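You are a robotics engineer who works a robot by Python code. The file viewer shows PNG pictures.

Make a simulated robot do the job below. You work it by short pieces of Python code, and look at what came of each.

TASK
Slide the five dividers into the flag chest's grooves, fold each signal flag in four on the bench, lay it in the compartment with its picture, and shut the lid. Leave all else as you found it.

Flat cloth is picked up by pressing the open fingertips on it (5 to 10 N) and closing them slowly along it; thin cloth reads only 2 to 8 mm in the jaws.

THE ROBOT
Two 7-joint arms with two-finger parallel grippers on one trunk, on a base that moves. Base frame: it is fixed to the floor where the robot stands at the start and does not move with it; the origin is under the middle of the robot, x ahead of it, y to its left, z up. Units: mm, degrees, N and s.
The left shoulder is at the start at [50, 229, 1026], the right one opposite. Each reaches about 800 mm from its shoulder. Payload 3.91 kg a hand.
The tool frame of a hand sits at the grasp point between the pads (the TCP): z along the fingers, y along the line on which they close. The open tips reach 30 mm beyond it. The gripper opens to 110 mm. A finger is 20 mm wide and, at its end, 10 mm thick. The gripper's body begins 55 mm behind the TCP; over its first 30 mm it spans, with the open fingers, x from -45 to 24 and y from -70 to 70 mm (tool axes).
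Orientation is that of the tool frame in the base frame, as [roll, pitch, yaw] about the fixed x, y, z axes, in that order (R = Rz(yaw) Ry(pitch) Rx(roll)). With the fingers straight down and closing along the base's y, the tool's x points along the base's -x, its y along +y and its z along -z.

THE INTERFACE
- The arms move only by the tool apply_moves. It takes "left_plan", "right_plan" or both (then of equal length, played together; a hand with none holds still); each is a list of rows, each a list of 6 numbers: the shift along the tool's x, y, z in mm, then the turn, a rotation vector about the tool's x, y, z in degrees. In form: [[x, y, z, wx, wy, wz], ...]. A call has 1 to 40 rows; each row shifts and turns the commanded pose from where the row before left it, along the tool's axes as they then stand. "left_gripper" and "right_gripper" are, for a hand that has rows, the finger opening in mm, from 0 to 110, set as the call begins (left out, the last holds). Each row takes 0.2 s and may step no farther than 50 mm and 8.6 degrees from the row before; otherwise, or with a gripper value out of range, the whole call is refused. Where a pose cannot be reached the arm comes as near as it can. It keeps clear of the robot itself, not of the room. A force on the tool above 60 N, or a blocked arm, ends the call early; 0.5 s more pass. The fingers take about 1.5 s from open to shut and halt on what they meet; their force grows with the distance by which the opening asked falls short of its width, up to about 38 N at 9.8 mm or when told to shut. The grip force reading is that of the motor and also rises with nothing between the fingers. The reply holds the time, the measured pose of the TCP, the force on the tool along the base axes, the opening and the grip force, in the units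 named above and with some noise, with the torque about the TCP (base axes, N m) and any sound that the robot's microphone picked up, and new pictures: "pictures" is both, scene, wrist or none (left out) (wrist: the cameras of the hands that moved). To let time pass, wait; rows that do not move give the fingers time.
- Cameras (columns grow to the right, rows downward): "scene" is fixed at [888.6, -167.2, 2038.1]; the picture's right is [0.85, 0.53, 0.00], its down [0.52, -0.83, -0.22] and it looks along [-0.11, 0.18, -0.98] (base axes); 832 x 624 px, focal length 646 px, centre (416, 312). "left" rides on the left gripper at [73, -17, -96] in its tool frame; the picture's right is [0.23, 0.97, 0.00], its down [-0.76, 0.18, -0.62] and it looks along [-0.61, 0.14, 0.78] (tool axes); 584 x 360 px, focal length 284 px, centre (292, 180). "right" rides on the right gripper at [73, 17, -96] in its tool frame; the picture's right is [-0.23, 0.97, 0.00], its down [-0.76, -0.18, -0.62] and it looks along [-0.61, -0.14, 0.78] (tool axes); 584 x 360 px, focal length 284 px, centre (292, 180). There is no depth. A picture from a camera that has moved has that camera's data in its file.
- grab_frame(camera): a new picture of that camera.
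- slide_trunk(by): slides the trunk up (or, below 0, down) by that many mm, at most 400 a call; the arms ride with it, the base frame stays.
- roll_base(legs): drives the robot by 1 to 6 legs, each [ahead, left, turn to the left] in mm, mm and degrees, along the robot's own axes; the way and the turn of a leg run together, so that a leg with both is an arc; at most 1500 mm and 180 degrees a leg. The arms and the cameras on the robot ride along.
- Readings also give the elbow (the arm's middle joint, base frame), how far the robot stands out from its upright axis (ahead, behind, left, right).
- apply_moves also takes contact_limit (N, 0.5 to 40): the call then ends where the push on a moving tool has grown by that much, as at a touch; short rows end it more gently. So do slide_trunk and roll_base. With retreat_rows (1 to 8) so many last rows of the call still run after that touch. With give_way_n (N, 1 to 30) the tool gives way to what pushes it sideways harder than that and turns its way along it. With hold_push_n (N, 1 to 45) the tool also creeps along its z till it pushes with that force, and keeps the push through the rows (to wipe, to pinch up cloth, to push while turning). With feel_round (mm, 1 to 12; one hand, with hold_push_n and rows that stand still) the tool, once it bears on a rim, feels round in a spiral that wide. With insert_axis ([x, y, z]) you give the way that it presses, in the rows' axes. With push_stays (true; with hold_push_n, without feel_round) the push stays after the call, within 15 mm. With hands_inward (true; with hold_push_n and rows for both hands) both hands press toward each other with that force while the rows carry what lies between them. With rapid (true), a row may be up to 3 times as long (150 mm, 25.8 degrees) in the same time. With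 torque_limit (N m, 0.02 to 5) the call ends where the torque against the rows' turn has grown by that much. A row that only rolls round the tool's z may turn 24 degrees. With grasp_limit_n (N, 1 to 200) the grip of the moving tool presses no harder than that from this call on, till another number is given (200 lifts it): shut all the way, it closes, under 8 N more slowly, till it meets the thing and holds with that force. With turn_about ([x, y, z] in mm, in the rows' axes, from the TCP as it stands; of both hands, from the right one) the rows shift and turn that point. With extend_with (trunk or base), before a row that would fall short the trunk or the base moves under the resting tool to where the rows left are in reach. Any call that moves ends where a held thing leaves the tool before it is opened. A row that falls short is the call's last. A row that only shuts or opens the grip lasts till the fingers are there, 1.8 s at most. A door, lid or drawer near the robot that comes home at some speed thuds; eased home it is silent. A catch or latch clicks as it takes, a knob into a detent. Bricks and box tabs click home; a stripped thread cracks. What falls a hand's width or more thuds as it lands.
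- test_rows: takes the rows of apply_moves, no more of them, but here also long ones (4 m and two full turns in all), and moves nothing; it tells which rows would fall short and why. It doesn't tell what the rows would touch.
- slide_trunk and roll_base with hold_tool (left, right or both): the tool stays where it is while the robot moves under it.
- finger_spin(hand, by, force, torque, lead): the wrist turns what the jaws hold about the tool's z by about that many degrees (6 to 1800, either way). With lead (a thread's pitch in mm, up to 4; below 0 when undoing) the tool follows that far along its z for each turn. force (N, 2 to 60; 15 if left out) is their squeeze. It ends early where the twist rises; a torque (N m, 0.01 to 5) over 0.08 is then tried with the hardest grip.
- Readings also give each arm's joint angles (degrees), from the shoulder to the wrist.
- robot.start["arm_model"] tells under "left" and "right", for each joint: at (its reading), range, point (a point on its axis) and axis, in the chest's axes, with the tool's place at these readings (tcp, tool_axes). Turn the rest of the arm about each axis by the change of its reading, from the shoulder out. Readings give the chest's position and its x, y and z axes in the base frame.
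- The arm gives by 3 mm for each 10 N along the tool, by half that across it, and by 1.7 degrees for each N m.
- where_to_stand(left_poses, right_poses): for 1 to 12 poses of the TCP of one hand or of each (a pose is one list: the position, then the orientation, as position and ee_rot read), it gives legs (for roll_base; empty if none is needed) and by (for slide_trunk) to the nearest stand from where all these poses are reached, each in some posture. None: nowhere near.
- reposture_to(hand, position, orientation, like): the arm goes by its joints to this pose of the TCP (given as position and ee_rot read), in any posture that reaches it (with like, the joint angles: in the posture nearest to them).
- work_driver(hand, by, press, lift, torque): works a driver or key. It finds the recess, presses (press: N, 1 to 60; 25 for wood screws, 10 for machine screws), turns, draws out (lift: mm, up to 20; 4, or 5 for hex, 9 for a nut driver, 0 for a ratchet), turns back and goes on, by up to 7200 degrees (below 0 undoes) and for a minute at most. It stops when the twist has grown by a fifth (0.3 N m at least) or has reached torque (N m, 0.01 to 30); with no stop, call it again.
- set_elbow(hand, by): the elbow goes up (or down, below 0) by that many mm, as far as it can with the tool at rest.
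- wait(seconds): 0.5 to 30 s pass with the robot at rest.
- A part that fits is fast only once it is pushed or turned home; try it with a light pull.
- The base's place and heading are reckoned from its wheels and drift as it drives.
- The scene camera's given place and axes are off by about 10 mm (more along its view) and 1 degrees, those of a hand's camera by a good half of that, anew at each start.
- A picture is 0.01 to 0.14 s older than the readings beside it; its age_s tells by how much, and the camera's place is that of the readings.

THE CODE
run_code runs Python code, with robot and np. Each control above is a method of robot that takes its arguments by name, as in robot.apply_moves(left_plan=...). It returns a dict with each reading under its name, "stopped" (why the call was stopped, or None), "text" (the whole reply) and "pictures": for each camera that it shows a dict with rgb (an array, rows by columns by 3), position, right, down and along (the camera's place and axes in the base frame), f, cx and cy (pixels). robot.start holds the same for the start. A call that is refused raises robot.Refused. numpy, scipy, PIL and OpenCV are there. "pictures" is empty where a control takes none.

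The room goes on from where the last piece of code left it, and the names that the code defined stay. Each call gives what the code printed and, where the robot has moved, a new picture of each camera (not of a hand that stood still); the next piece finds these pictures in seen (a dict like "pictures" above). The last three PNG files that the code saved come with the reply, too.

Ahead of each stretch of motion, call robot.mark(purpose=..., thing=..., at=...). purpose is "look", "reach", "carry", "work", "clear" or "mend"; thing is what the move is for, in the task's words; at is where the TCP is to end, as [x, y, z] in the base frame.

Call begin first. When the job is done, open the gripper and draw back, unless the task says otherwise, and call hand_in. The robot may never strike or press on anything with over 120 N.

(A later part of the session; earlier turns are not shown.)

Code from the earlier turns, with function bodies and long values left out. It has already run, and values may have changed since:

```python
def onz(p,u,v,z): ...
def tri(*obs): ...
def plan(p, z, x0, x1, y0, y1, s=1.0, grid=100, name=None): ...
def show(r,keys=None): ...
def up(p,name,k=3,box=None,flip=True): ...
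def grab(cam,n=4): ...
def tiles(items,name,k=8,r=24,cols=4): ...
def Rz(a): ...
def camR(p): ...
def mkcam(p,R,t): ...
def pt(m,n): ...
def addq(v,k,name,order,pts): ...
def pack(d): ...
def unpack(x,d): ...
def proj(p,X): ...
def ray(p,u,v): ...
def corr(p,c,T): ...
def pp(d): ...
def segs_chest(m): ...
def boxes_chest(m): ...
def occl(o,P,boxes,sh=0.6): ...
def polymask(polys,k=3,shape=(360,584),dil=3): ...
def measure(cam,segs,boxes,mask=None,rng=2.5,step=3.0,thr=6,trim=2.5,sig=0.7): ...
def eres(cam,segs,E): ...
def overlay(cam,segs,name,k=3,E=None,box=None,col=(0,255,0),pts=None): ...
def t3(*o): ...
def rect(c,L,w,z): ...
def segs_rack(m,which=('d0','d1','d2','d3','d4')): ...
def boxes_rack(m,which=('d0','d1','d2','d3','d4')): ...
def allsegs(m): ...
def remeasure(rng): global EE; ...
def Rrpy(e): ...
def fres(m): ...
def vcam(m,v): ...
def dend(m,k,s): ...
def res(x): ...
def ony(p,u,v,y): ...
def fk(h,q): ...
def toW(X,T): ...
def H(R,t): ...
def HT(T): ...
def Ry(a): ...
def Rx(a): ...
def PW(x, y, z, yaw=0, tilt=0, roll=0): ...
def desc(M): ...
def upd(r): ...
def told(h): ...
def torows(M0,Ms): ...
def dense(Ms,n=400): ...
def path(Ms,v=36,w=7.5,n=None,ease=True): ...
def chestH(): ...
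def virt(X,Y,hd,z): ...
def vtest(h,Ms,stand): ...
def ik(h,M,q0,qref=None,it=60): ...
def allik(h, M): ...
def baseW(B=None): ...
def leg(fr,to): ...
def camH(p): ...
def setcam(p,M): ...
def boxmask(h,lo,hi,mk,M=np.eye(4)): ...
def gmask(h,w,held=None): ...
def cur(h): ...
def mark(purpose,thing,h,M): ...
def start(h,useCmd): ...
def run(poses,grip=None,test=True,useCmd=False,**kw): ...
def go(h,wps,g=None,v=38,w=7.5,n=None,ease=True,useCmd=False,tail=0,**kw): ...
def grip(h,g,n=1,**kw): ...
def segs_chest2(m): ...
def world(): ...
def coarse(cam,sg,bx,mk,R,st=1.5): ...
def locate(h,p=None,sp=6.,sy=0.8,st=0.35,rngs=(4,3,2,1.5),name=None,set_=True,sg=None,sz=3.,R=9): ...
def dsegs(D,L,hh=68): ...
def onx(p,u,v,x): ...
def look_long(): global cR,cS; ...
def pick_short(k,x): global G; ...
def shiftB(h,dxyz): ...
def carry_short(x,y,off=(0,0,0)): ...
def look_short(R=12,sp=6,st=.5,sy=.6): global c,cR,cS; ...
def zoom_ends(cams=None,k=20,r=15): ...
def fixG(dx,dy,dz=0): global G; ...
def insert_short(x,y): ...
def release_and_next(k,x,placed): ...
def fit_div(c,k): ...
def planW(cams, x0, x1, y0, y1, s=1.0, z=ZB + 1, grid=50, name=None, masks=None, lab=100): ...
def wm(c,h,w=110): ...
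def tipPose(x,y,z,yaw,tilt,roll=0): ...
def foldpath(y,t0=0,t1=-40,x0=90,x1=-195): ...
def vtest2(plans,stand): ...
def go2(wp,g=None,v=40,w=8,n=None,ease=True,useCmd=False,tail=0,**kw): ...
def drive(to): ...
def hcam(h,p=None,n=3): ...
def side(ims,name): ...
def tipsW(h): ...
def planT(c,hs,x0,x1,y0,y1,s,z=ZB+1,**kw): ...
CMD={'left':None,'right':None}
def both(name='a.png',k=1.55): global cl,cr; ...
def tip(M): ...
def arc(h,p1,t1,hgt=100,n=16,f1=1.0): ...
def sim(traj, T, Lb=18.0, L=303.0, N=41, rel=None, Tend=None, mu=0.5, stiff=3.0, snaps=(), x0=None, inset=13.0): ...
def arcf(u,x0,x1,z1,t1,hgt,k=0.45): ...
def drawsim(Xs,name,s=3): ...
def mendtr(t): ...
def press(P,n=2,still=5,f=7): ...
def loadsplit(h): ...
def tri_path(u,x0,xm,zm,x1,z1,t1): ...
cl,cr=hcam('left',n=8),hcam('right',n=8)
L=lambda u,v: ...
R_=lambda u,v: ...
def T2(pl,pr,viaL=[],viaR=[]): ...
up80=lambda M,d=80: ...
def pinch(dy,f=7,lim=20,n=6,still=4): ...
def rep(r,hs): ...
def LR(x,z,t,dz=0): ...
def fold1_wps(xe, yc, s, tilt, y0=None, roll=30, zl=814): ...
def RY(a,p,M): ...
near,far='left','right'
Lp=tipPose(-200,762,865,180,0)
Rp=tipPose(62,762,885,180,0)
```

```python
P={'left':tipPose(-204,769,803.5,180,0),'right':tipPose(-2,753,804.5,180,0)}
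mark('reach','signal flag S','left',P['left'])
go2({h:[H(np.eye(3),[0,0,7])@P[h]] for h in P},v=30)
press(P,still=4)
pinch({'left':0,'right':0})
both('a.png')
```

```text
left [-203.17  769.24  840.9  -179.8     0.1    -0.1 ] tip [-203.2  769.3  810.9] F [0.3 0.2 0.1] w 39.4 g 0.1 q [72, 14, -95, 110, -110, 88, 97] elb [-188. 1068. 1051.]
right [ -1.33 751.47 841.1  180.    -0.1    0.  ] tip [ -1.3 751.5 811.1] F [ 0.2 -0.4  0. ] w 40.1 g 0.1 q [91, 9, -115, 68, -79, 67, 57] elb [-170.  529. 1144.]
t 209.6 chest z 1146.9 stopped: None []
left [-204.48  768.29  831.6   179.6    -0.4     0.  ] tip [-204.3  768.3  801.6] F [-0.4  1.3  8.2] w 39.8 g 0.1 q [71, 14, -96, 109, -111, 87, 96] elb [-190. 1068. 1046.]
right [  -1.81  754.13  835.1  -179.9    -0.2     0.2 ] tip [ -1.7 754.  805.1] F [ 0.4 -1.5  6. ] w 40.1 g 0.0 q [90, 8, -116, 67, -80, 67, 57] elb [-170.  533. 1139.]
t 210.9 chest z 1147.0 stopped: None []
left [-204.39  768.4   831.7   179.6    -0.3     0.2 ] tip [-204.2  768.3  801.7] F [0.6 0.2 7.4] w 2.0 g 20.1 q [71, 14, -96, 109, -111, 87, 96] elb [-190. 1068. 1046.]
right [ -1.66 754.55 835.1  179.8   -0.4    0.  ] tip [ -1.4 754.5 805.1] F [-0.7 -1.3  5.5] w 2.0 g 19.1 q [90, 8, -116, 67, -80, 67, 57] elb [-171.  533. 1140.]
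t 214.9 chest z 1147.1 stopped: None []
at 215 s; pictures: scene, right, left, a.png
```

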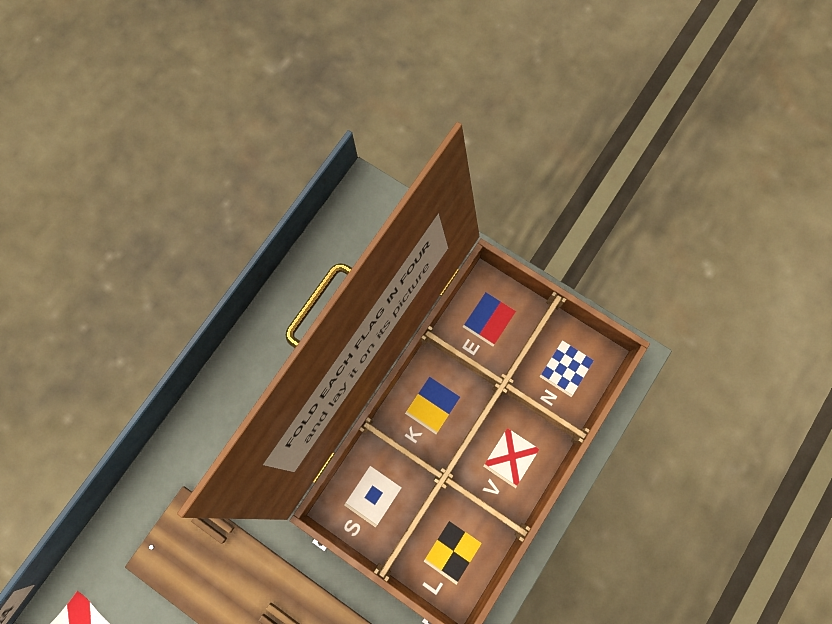

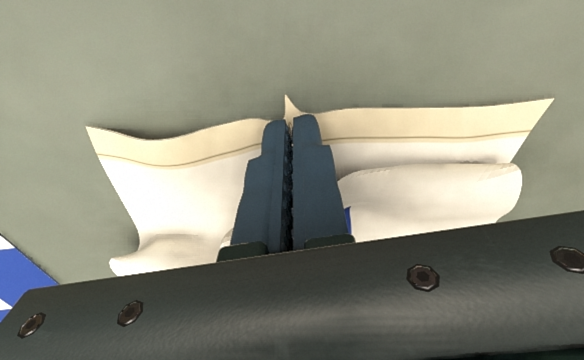

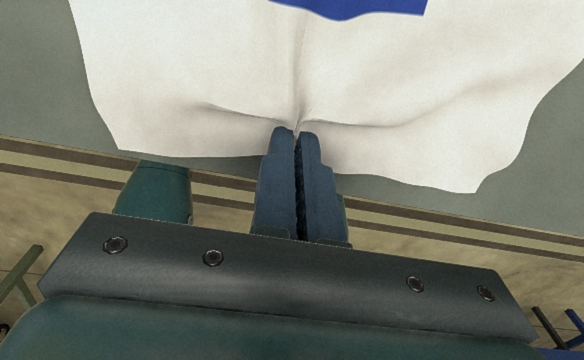

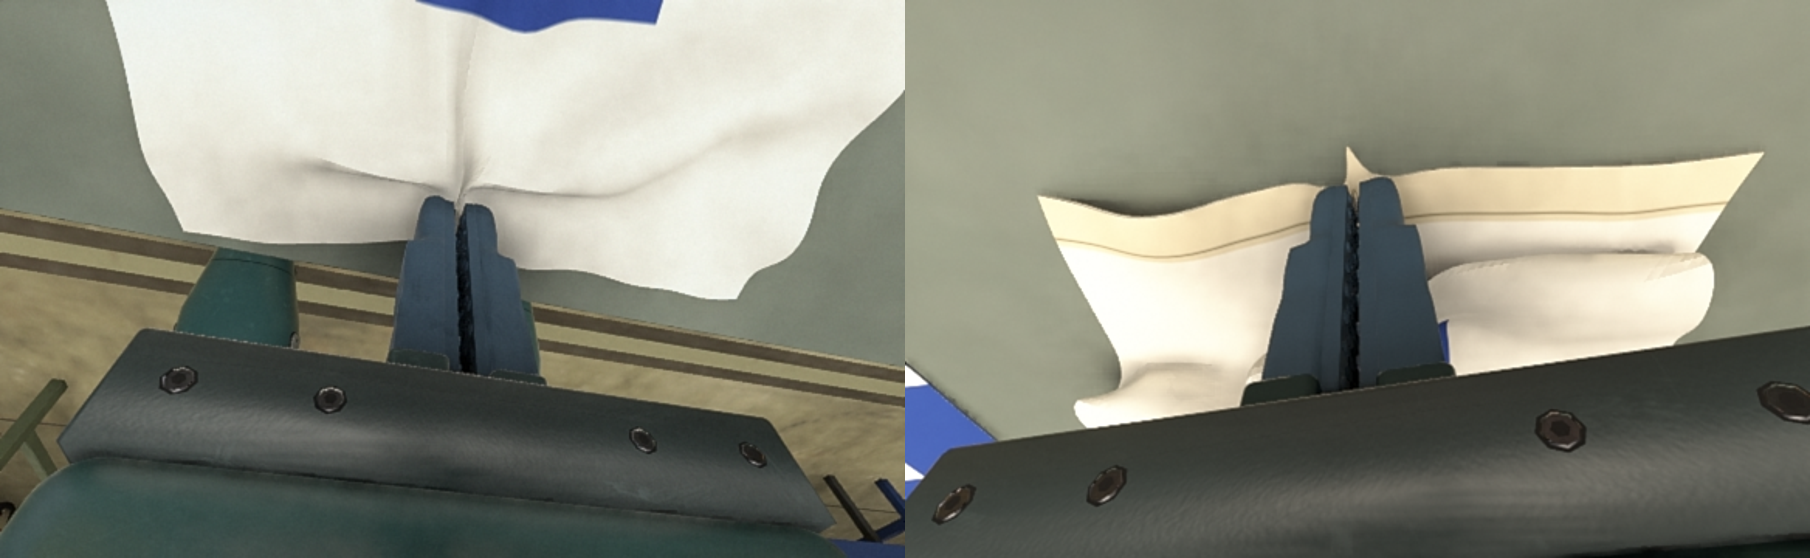

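```python
XN,XF=-204,66
wl=[tipPose(XN,775,840,180,0),tipPose(XN,815,905,180,0),tipPose(XN,845,934,180,0)]
wr=[tipPose(30,768,843,180,0),tipPose(XF-4,815,907,180,0),tipPose(XF,845,936,180,0)]
mark('work','signal flag S','left',wl[-1])
r=go2({'left':wl,'right':wr},v=24,tail=2)
both('a.png')
```

```text
Traceback (most recent call last):
  File "code98", line 5, in <module>
    r=go2({'left':wl,'right':wr},v=24,tail=2)
  File "code48", line 6, in go2
    return run(P,None if g is None else ({h:g for h in wp} if np.isscalar(g) else g),useCmd=useCmd,**kw)
  File "code25", line 17, in run
    if 'every row is in reach' not in t['text']: raise RuntimeError(t['text'])
                                                 ^^^^^^^^^^^^^^^^^^^^^^^^^^^^^
RuntimeError: right hand would fall short: row 9 (row 9: joint 2 at its end (1 is at the shoulder); short by 11.0 mm and 0.0 degrees; no clear posture reaches the last pose from here; it does with the base 100.0 mm ahead and 0.0 to the left; it does with the tool turned by [-19.0, 23.0, 0.0] degrees about the base axes; with extend_with the robot looks for a place from which the rows are in reach)
at 215 s; pictures: scene
```

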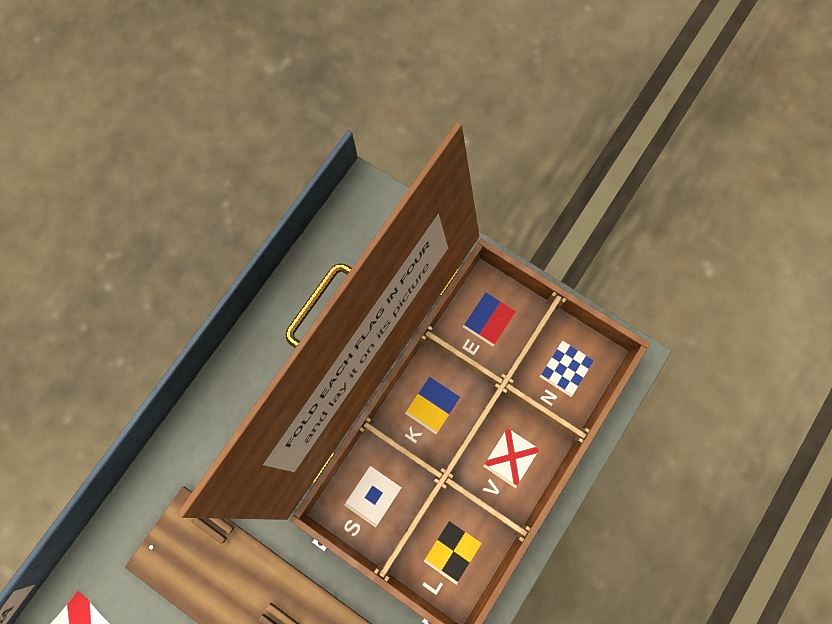

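```python
XN,XF=-206,64
wl=[tipPose(XN,775,840,180,0,-2),tipPose(XN,810,905,180,0,-7),tipPose(XN,835,934,180,0,-10)]
wr=[tipPose(30,768,843,180,0,-2),tipPose(XF-4,810,907,180,0,-7),tipPose(XF,835,936,180,0,-10)]
lay=lambda x,dz:[tipPose(x,790,912+dz,180,0,-13),tipPose(x,728,864+dz,180,0,-19),tipPose(x,675,812+dz,180,0,-24)]
print(robot.test_rows(left_plan=torows(cur('left'),wl+lay(XN,0)),right_plan=torows(cur('right'),wr+lay(XF,2)))['text'])
mark('work','signal flag S','left',wl[-1])
r=go2({'left':wl,'right':wr},v=24,tail=2)
both('a.png')
```

```text
every row is in reach
left [-202.45  831.17  961.6  -179.7    -0.6    -9.8 ] tip [-202.2  836.3  932. ] F [9.1 0.3 0.1] w 2.0 g 19.5 q [92, 20, -91, 118, -87, 98, 99] elb [-180. 1098. 1155.]
right [  60.07  831.04  961.9  -179.3     0.8    -9.8 ] tip [ 59.6 836.1 932.3] F [-9.3  0.1 -0.4] w 2.0 g 19.1 q [95, -7, -103, 35, -68, 80, 40] elb [-175.  616. 1164.]
t 217.4 chest z 1143.9 stopped: None []
at 218 s; pictures: scene, right, left, a.png
```

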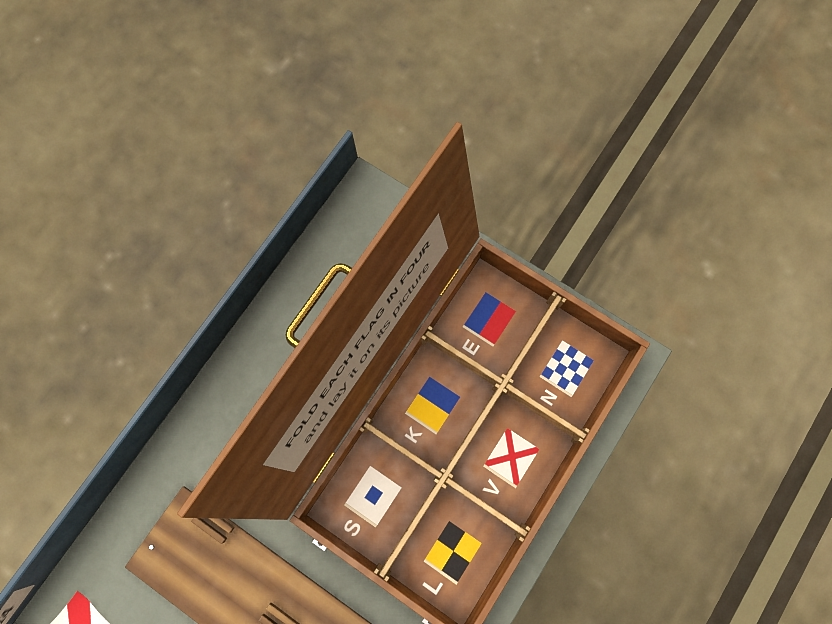

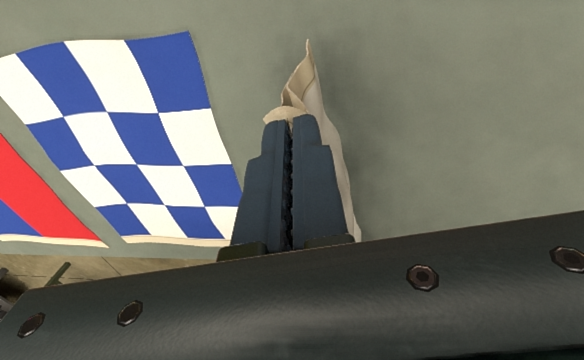

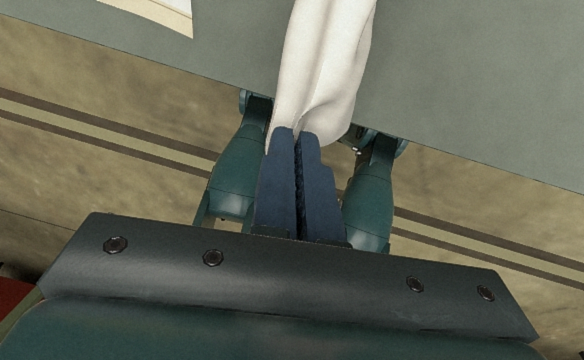

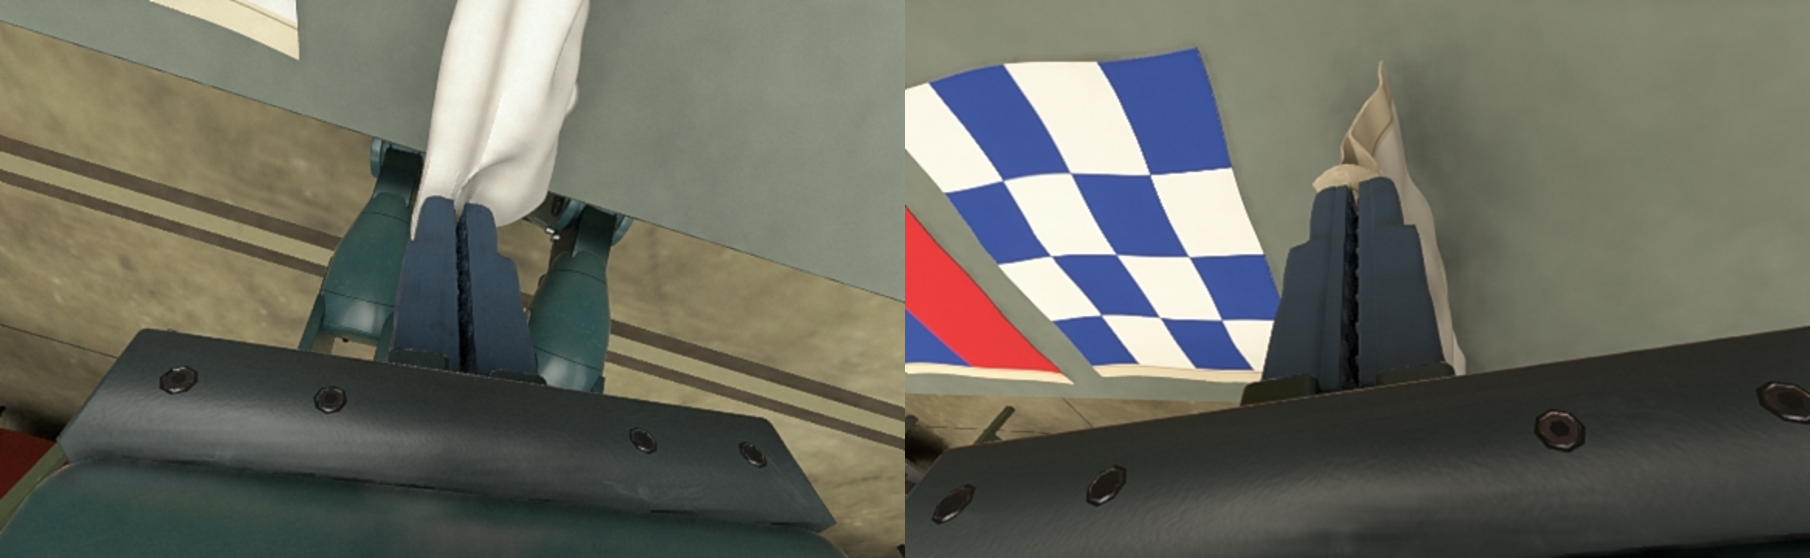

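```python
XN,XF=-198,60
wl,wr=lay(XN,0),lay(XF,2)
mark('work','signal flag S','left',wl[-1])
r=go2({'left':wl,'right':wr},v=24)
both('a.png')
```

```text
left [-199.79  663.2   839.    179.7     0.1   -24.3 ] tip [-199.8  675.5  811.7] F [7.8 0.3 0.6] w 2.0 g 19.5 q [80, -22, -106, 69, -93, 99, 93] elb [-204.  875. 1091.]
right [ 60.62 663.05 840.5  179.7   -0.1  -24.1 ] tip [ 60.7 675.3 813.1] F [-8.   0.5  1.4] w 2.0 g 19.0 q [81, 25, -99, 57, -67, 62, 24] elb [-194.  446. 1095.]
t 220.2 chest z 1144.0 stopped: None []
at 220 s; pictures: scene, right, left, a.png
```

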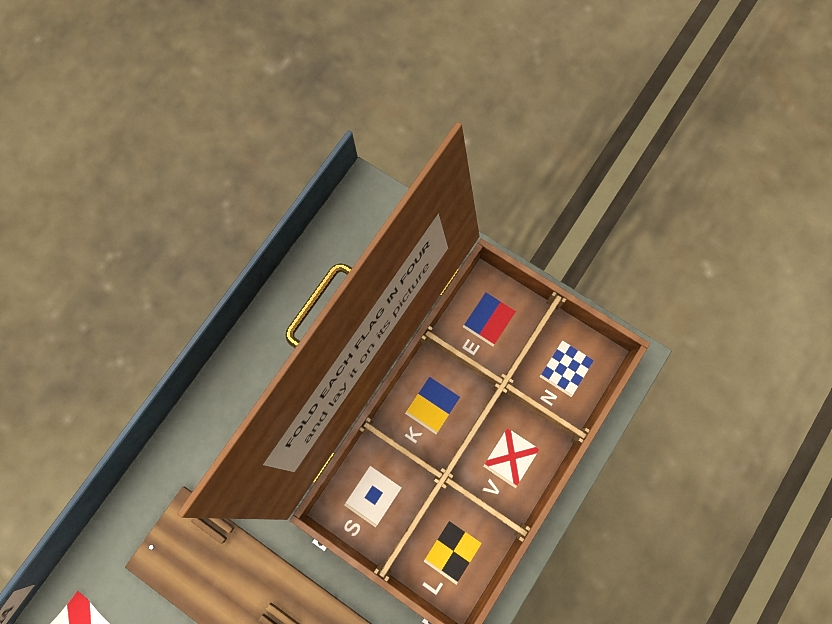

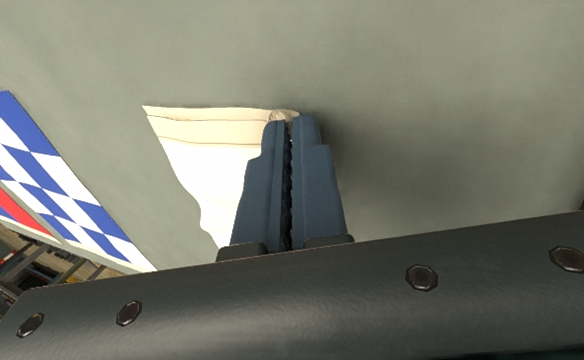

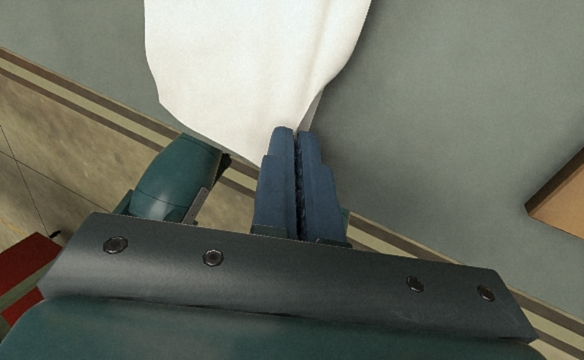

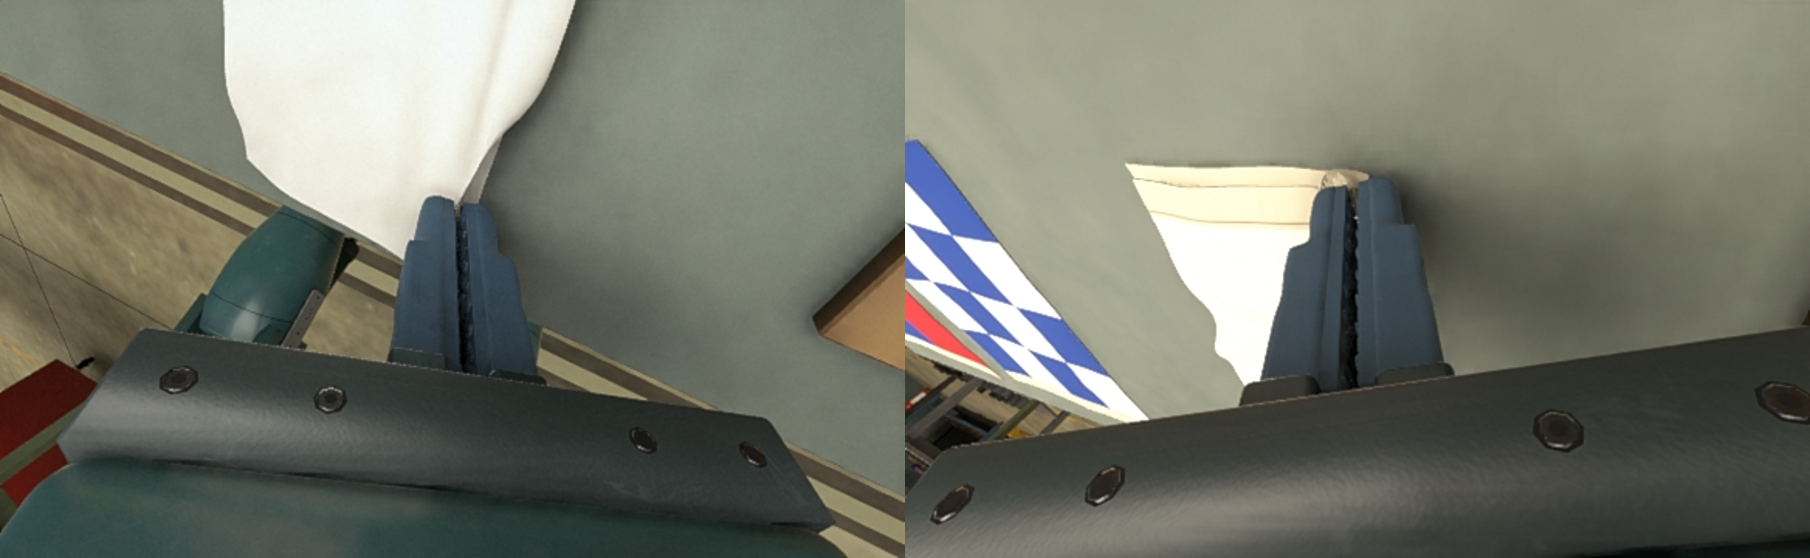

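```python
from scipy.spatial import cKDTree
def handpts(h,w=40):
    g=lambda a,b,n:np.linspace(a,b,n)
    B=[[x,y,z] for x in g(-45,26,6) for y in g(-70,70,11) for z in g(-55,-135,7)]
    B+=[[40*np.cos(a),40*np.sin(a),z] for a in g(0,6.28,14) for z in g(-135,-235,8)]
    cy=-17 if h=='left' else 17
    al=np.array([-.61,-.14*np.sign(cy),.78]);dn=np.array([-.76,-.18*np.sign(cy),-.62]);rt=np.cross(dn,al)
    B+=[list(np.array([73,cy,-96])+a*al+d*dn+r*rt) for a in g(-35,4,4) for d in g(-22,22,4) for r in g(-24,24,4)]
    B+=[[x,s*(w/2+t),z] for s in (1,-1) for x in (-10,10) for t in (0,10) for z in g(-55,30,8)]
    return np.array(B)
def gap(Ml,Mr,w=40):
    a=handpts('left',w)@Ml[:3,:3].T+Ml[:3,3];b=handpts('right',w)@Mr[:3,:3].T+Mr[:3,3]
    return cKDTree(a).query(b)[0].min()
def plan2(wp,v=40,w=8,n=None,ease=True,st=None):
    st=st or {h:cur(h) for h in wp}
    if n is None: n=max(len(path([st[h]]+list(wp[h]),v,w,None,ease)) for h in wp)
    return {h:path([st[h]]+list(wp[h]),v,w,n,ease) for h in wp}
def chk2(P,w=40):
    print('gaps',[int(gap(a,b,w)) for a,b in zip(P['left'],P['right'])])
    print(robot.test_rows(**{h+'_plan':torows(cur(h),P[h]) for h in P})['text'])
def back(M,d): return M@H(np.eye(3),[0,0,-d])
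rel={h:[back(cur(h),d) for d in (2,6,14,26)] for h in ('left','right')}
P2=plan2({'left':[tipPose(-190,720,875,165,-6,-12),tipPose(-140,810,880,125,-16,0),tipPose(-70,800,862,90,-25)],'right':[tipPose(55,645,875,190,-4,-14),tipPose(10,630,880,230,-15,0),tipPose(-70,655,862,270,-25)]},st={h:rel[h][-1] for h in rel},v=36)
PP={h:rel[h]+P2[h] for h in rel}
chk2(PP)
print(gap(tipPose(-70,782,803,90,-25),tipPose(-70,678,803,270,-25)),gap(tipPose(-70,782,803,90,-20),tipPose(-70,678,803,270,-28)))
```

```text
gaps [98, 98, 98, 98, 100, 98, 86, 77, 77, 89, 96, 95, 97, 101, 95, 74, 59, 52, 51]
every row is in reach
10.76571955446775 8.480672579428647
at 220 s; pictures: scene
```

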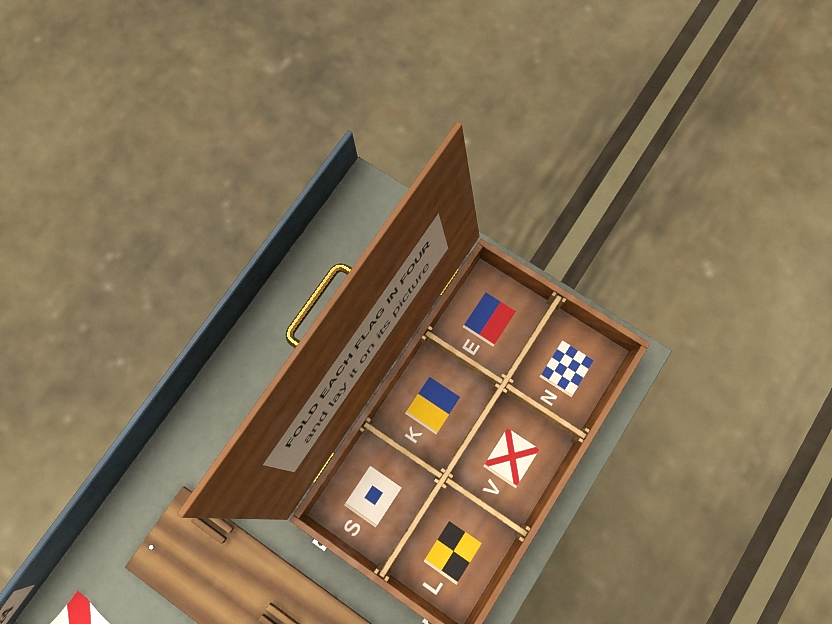

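```python
mark('clear','signal flag S','left',rel['left'][-1])
run(rel,{'left':36,'right':36})
P2=plan2({'left':[tipPose(-190,720,875,165,-6,-12),tipPose(-140,810,880,125,-16,0),tipPose(-70,795,862,90,-27)],'right':[tipPose(55,645,875,190,-4,-14),tipPose(10,630,880,230,-15,0),tipPose(-70,660,862,270,-27)]},v=36)
mark('reach','signal flag S','left',P2['left'][-1])
run(P2,{'left':50,'right':50})
both('a.png')
side([planW([c],-240,100,600,860,2.6,z=803,grid=20,lab=40) for c in (cl,cr)],'b.png')
```

```text
left [-202.12  652.09  861.7  -179.9     0.8   -24.2 ] tip [-202.5  664.4  834.3] F [-0.1  0.2  0.2] w 36.0 g 0.1 q [80, -24, -102, 67, -94, 103, 92] elb [-206.  868. 1094.]
right [ 62.95 650.63 864.6  179.7   -0.6  -24.3 ] tip [ 63.3 663.  837.3] F [ 0.1  0.3 -0.3] w 36.0 g 0.0 q [84, 27, -100, 59, -65, 64, 24] elb [-196.  435. 1111.]
t 221.5 chest z 1145.8 stopped: None []
left [-70.32 807.77 888.3   89.9  -27.2   -0.  ] tip [-70.3 794.1 861.6] F [ 0.1  0.3 -0.1] w 50.0 g 0.1 q [80, 32, -93, 97, -87, 58, -28] elb [-209. 1159. 1099.]
right [-70.11 647.87 889.   -90.5  -26.9    0.1 ] tip [-69.9 661.4 862.2] F [ 0.2  0.1 -0.1] w 50.0 g 0.0 q [87, 48, -102, 101, -76, 55, -44] elb [-260.  340. 1131.]
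t 224.9 chest z 1147.6 stopped: None []
at 225 s; pictures: scene, right, left, a.png, b.png
```

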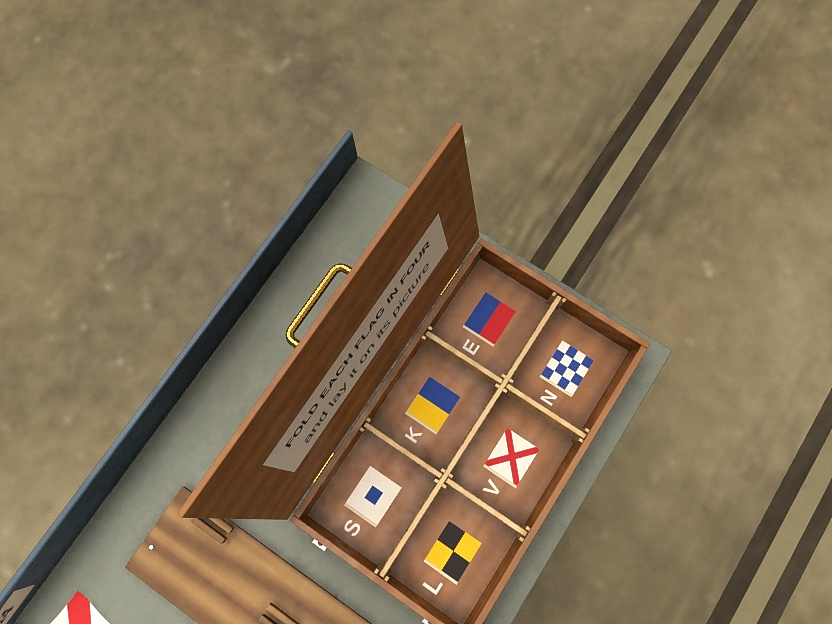

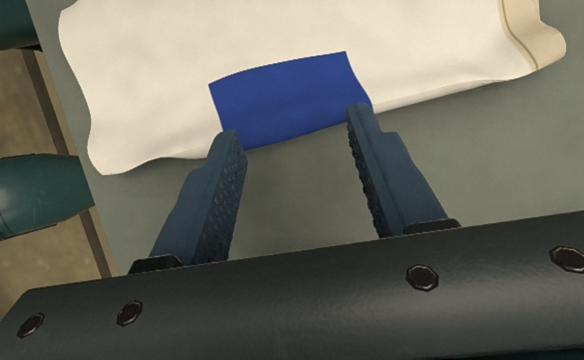

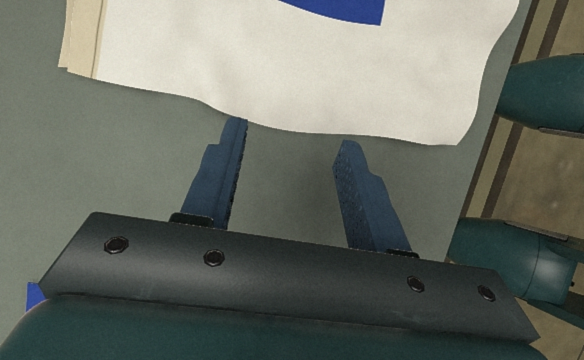

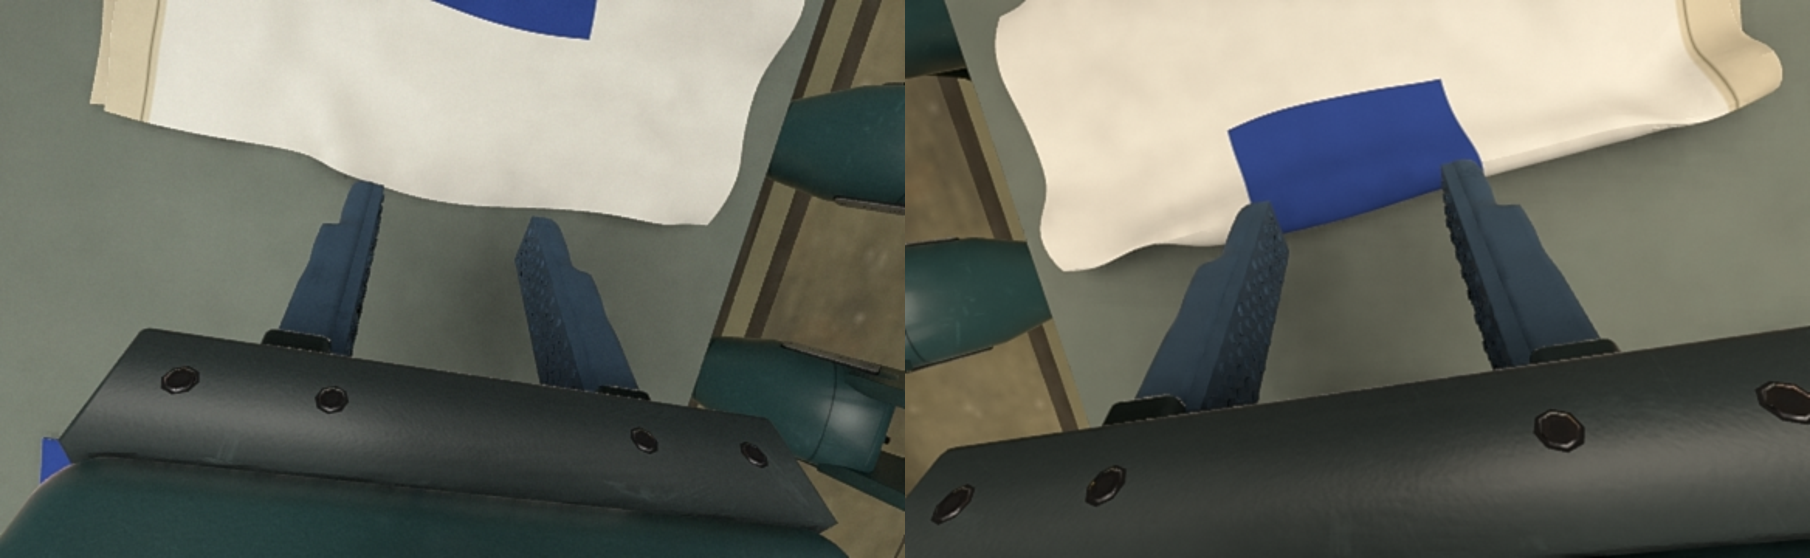

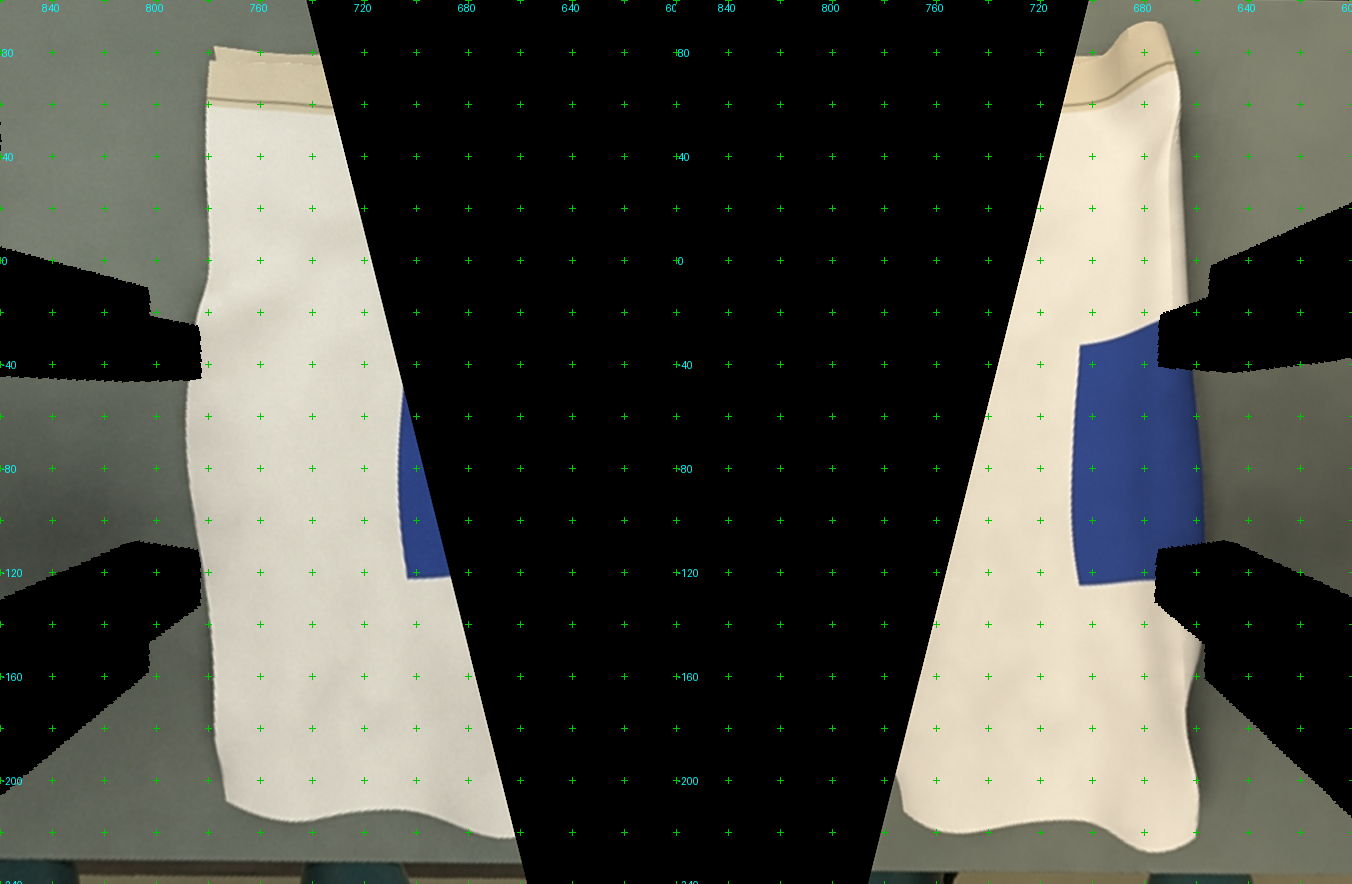

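```python
P={'left':tipPose(-61,761,807,90,-30),'right':tipPose(-63,671,808,270,-32)}
print('gap',gap(P['left'],P['right'],50))
PP=plan2({h:[H(np.eye(3),[0,s*3,22])@P[h],H(np.eye(3),[0,0,6])@P[h]] for h,s in (('left',1),('right',-1))},v=24)
chk2(PP,50)
mark('reach','signal flag S','left',P['left'])
run(PP)
press(P,still=4,f=9)
both('a.png')
```

```text
gap 34.141857090932035
gaps [50, 45, 36, 34]
every row is in reach
left [-60.72 776.32 838.5   89.9  -29.9   -0.  ] tip [-60.7 761.4 812.5] F [ 0.2  0.1 -0.1] w 50.0 g 0.1 q [74, 26, -94, 89, -89, 52, -32] elb [-202. 1129. 1066.]
right [-62.89 654.68 839.   -89.6  -32.    -0.3 ] tip [-63.2 670.6 813.6] F [0.2 0.1 0.1] w 50.0 g 0.0 q [78, 46, -101, 94, -73, 50, -54] elb [-258.  348. 1097.]
t 226.2 chest z 1147.6 stopped: None []
left [-60.71 772.49 832.7   89.8  -30.1   -0.2 ] tip [-60.7 757.4 806.7] F [-0.5  1.8  8.9] w 50.0 g 0.0 q [73, 25, -94, 88, -90, 52, -32] elb [-201. 1124. 1062.]
right [-62.44 658.04 835.1  -90.2  -32.4    0.1 ] tip [-62.3 674.1 809.8] F [ 0.8 -0.6  9.1] w 50.0 g 0.1 q [78, 46, -101, 94, -74, 48, -53] elb [-257.  349. 1094.]
t 227.5 chest z 1147.4 stopped: None []
at 228 s; pictures: scene, right, left, a.png
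```

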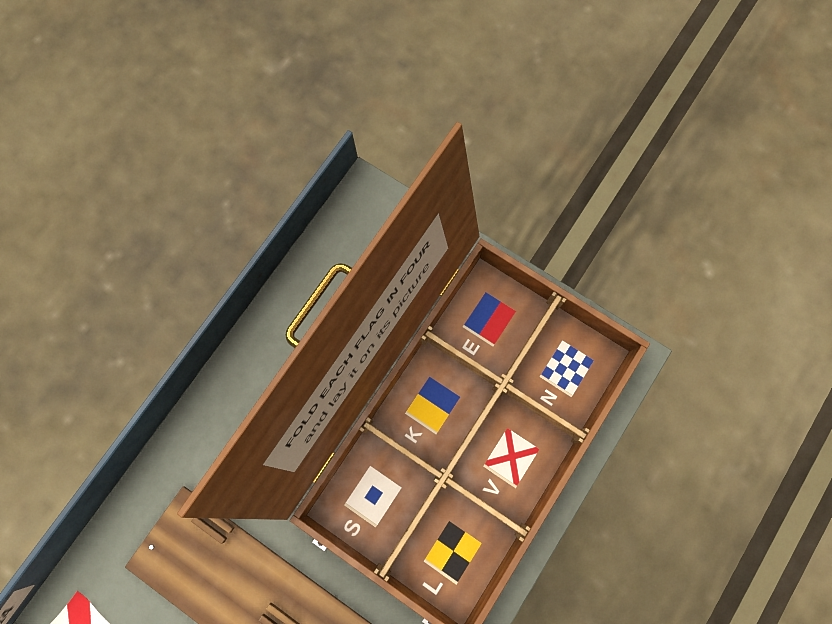

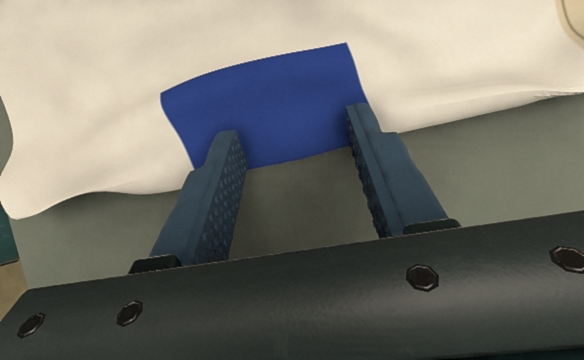

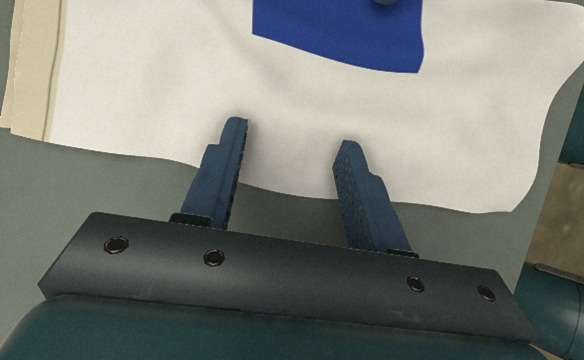

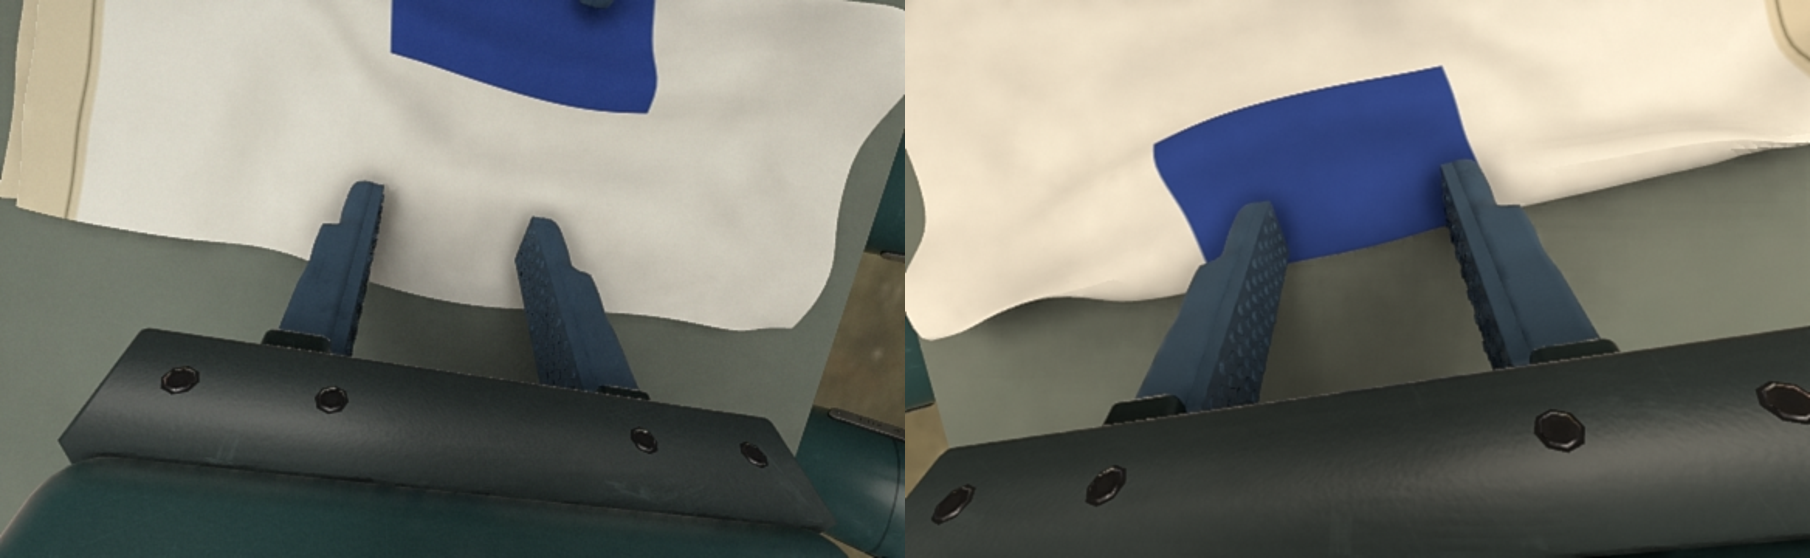

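```python
def downax(h): return [round(float(x),3) for x in cur(h)[:3,:3].T@[0,0,-1]]
print(downax('left'),downax('right'))
def pinch(dy,f=7,lim=20,n=6,still=4,vert=False):
    a={}
    for h,d in dy.items(): a[h+'_plan']=[[0,d/n,0,0,0,0]]*n+[[0]*6]*still;a[h+'_gripper']=0;CMD[h]=None
    if vert: a['insert_axis']=downax(list(dy)[0])
    r=upd(robot.apply_moves(**a,hold_push_n=f,grasp_limit_n=lim));rep(r,list(dy));return r
pinch({'left':0,'right':0},f=9,n=1,still=4,vert=True)
both('a.png')
```

```text
[-0.502, 0.003, 0.865] [-0.536, -0.001, 0.844]
left [-60.59 772.31 832.8   89.7  -30.5   -0.5 ] tip [-60.4 757.1 807. ] F [0.2 0.3 9.3] w 9.2 g 20.2 q [73, 25, -94, 88, -90, 51, -32] elb [-203. 1126. 1061.]
right [-61.73 657.92 835.3  -90.   -32.3    0.6 ] tip [-61.4 673.9 809.9] F [2.  0.8 7.9] w 3.4 g 20.4 q [78, 46, -100, 94, -74, 48, -53] elb [-257.  349. 1094.]
t 230.9 chest z 1147.5 stopped: None []
at 231 s; pictures: scene, right, left, a.png
```

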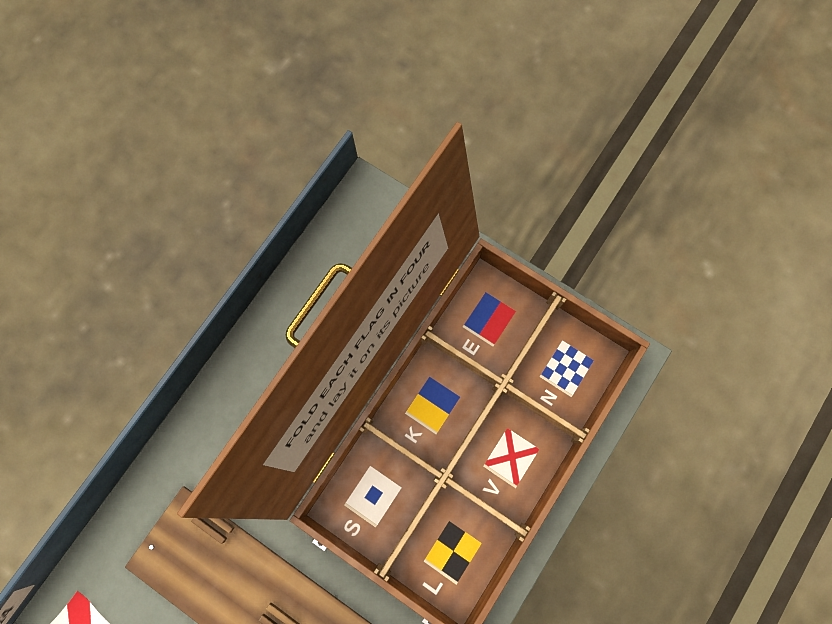

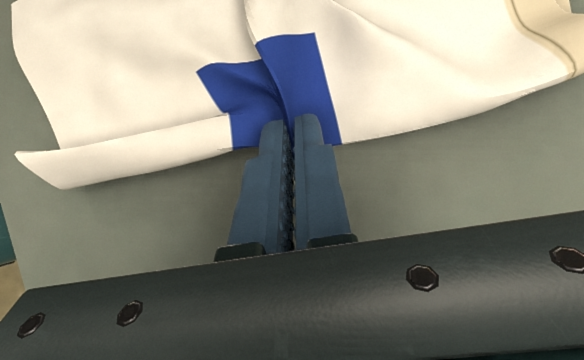

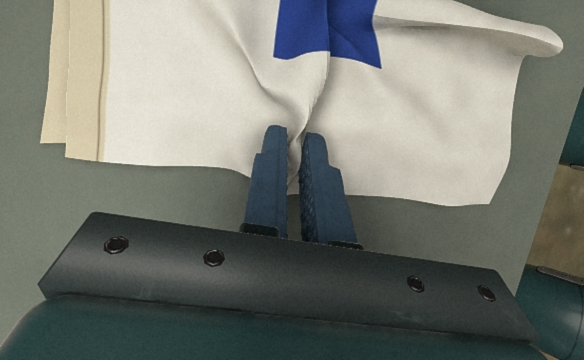

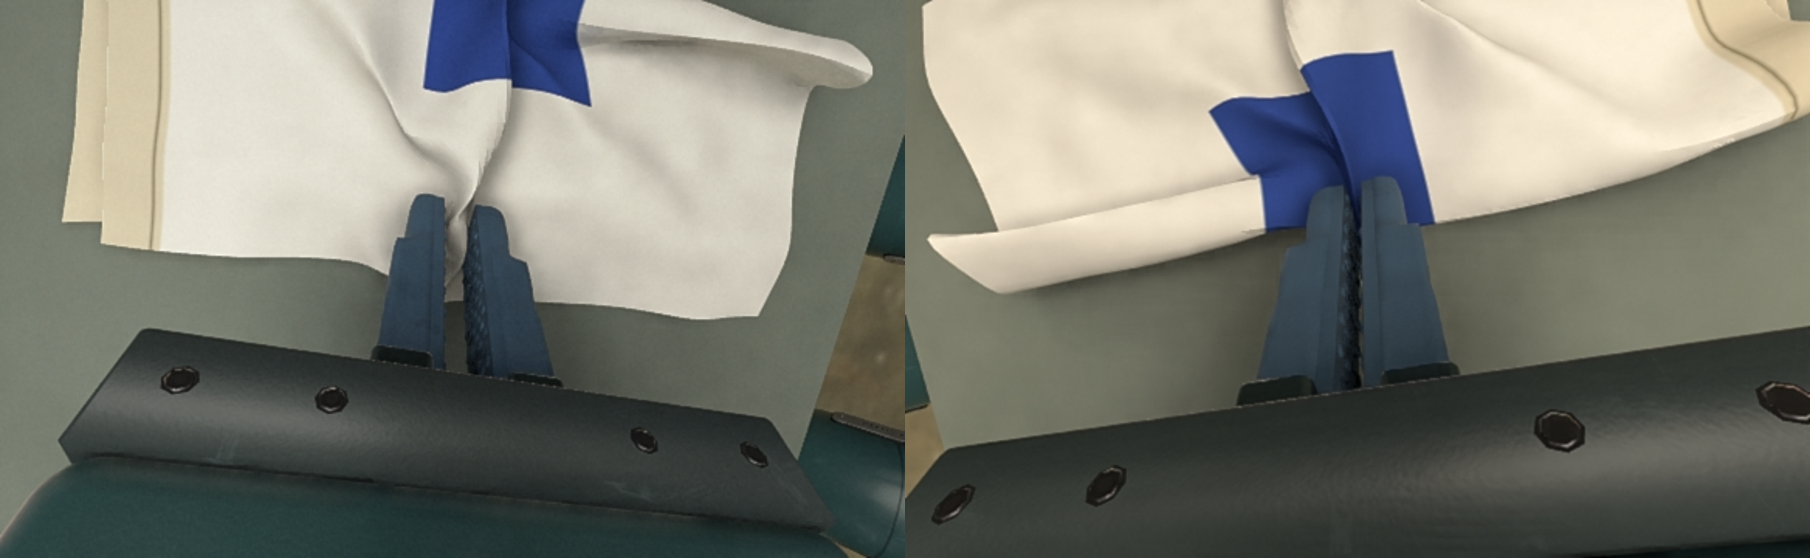

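```python
side([planW([c],-240,100,600,860,2.6,z=802,grid=20,lab=40) for c in (cl,cr)],'b.png')
c=hcam('left',n=8);up(c,'a.png',6,(200,40,400,240),flip=False)
```

```text
at 231 s; pictures: b.png, a.png
```

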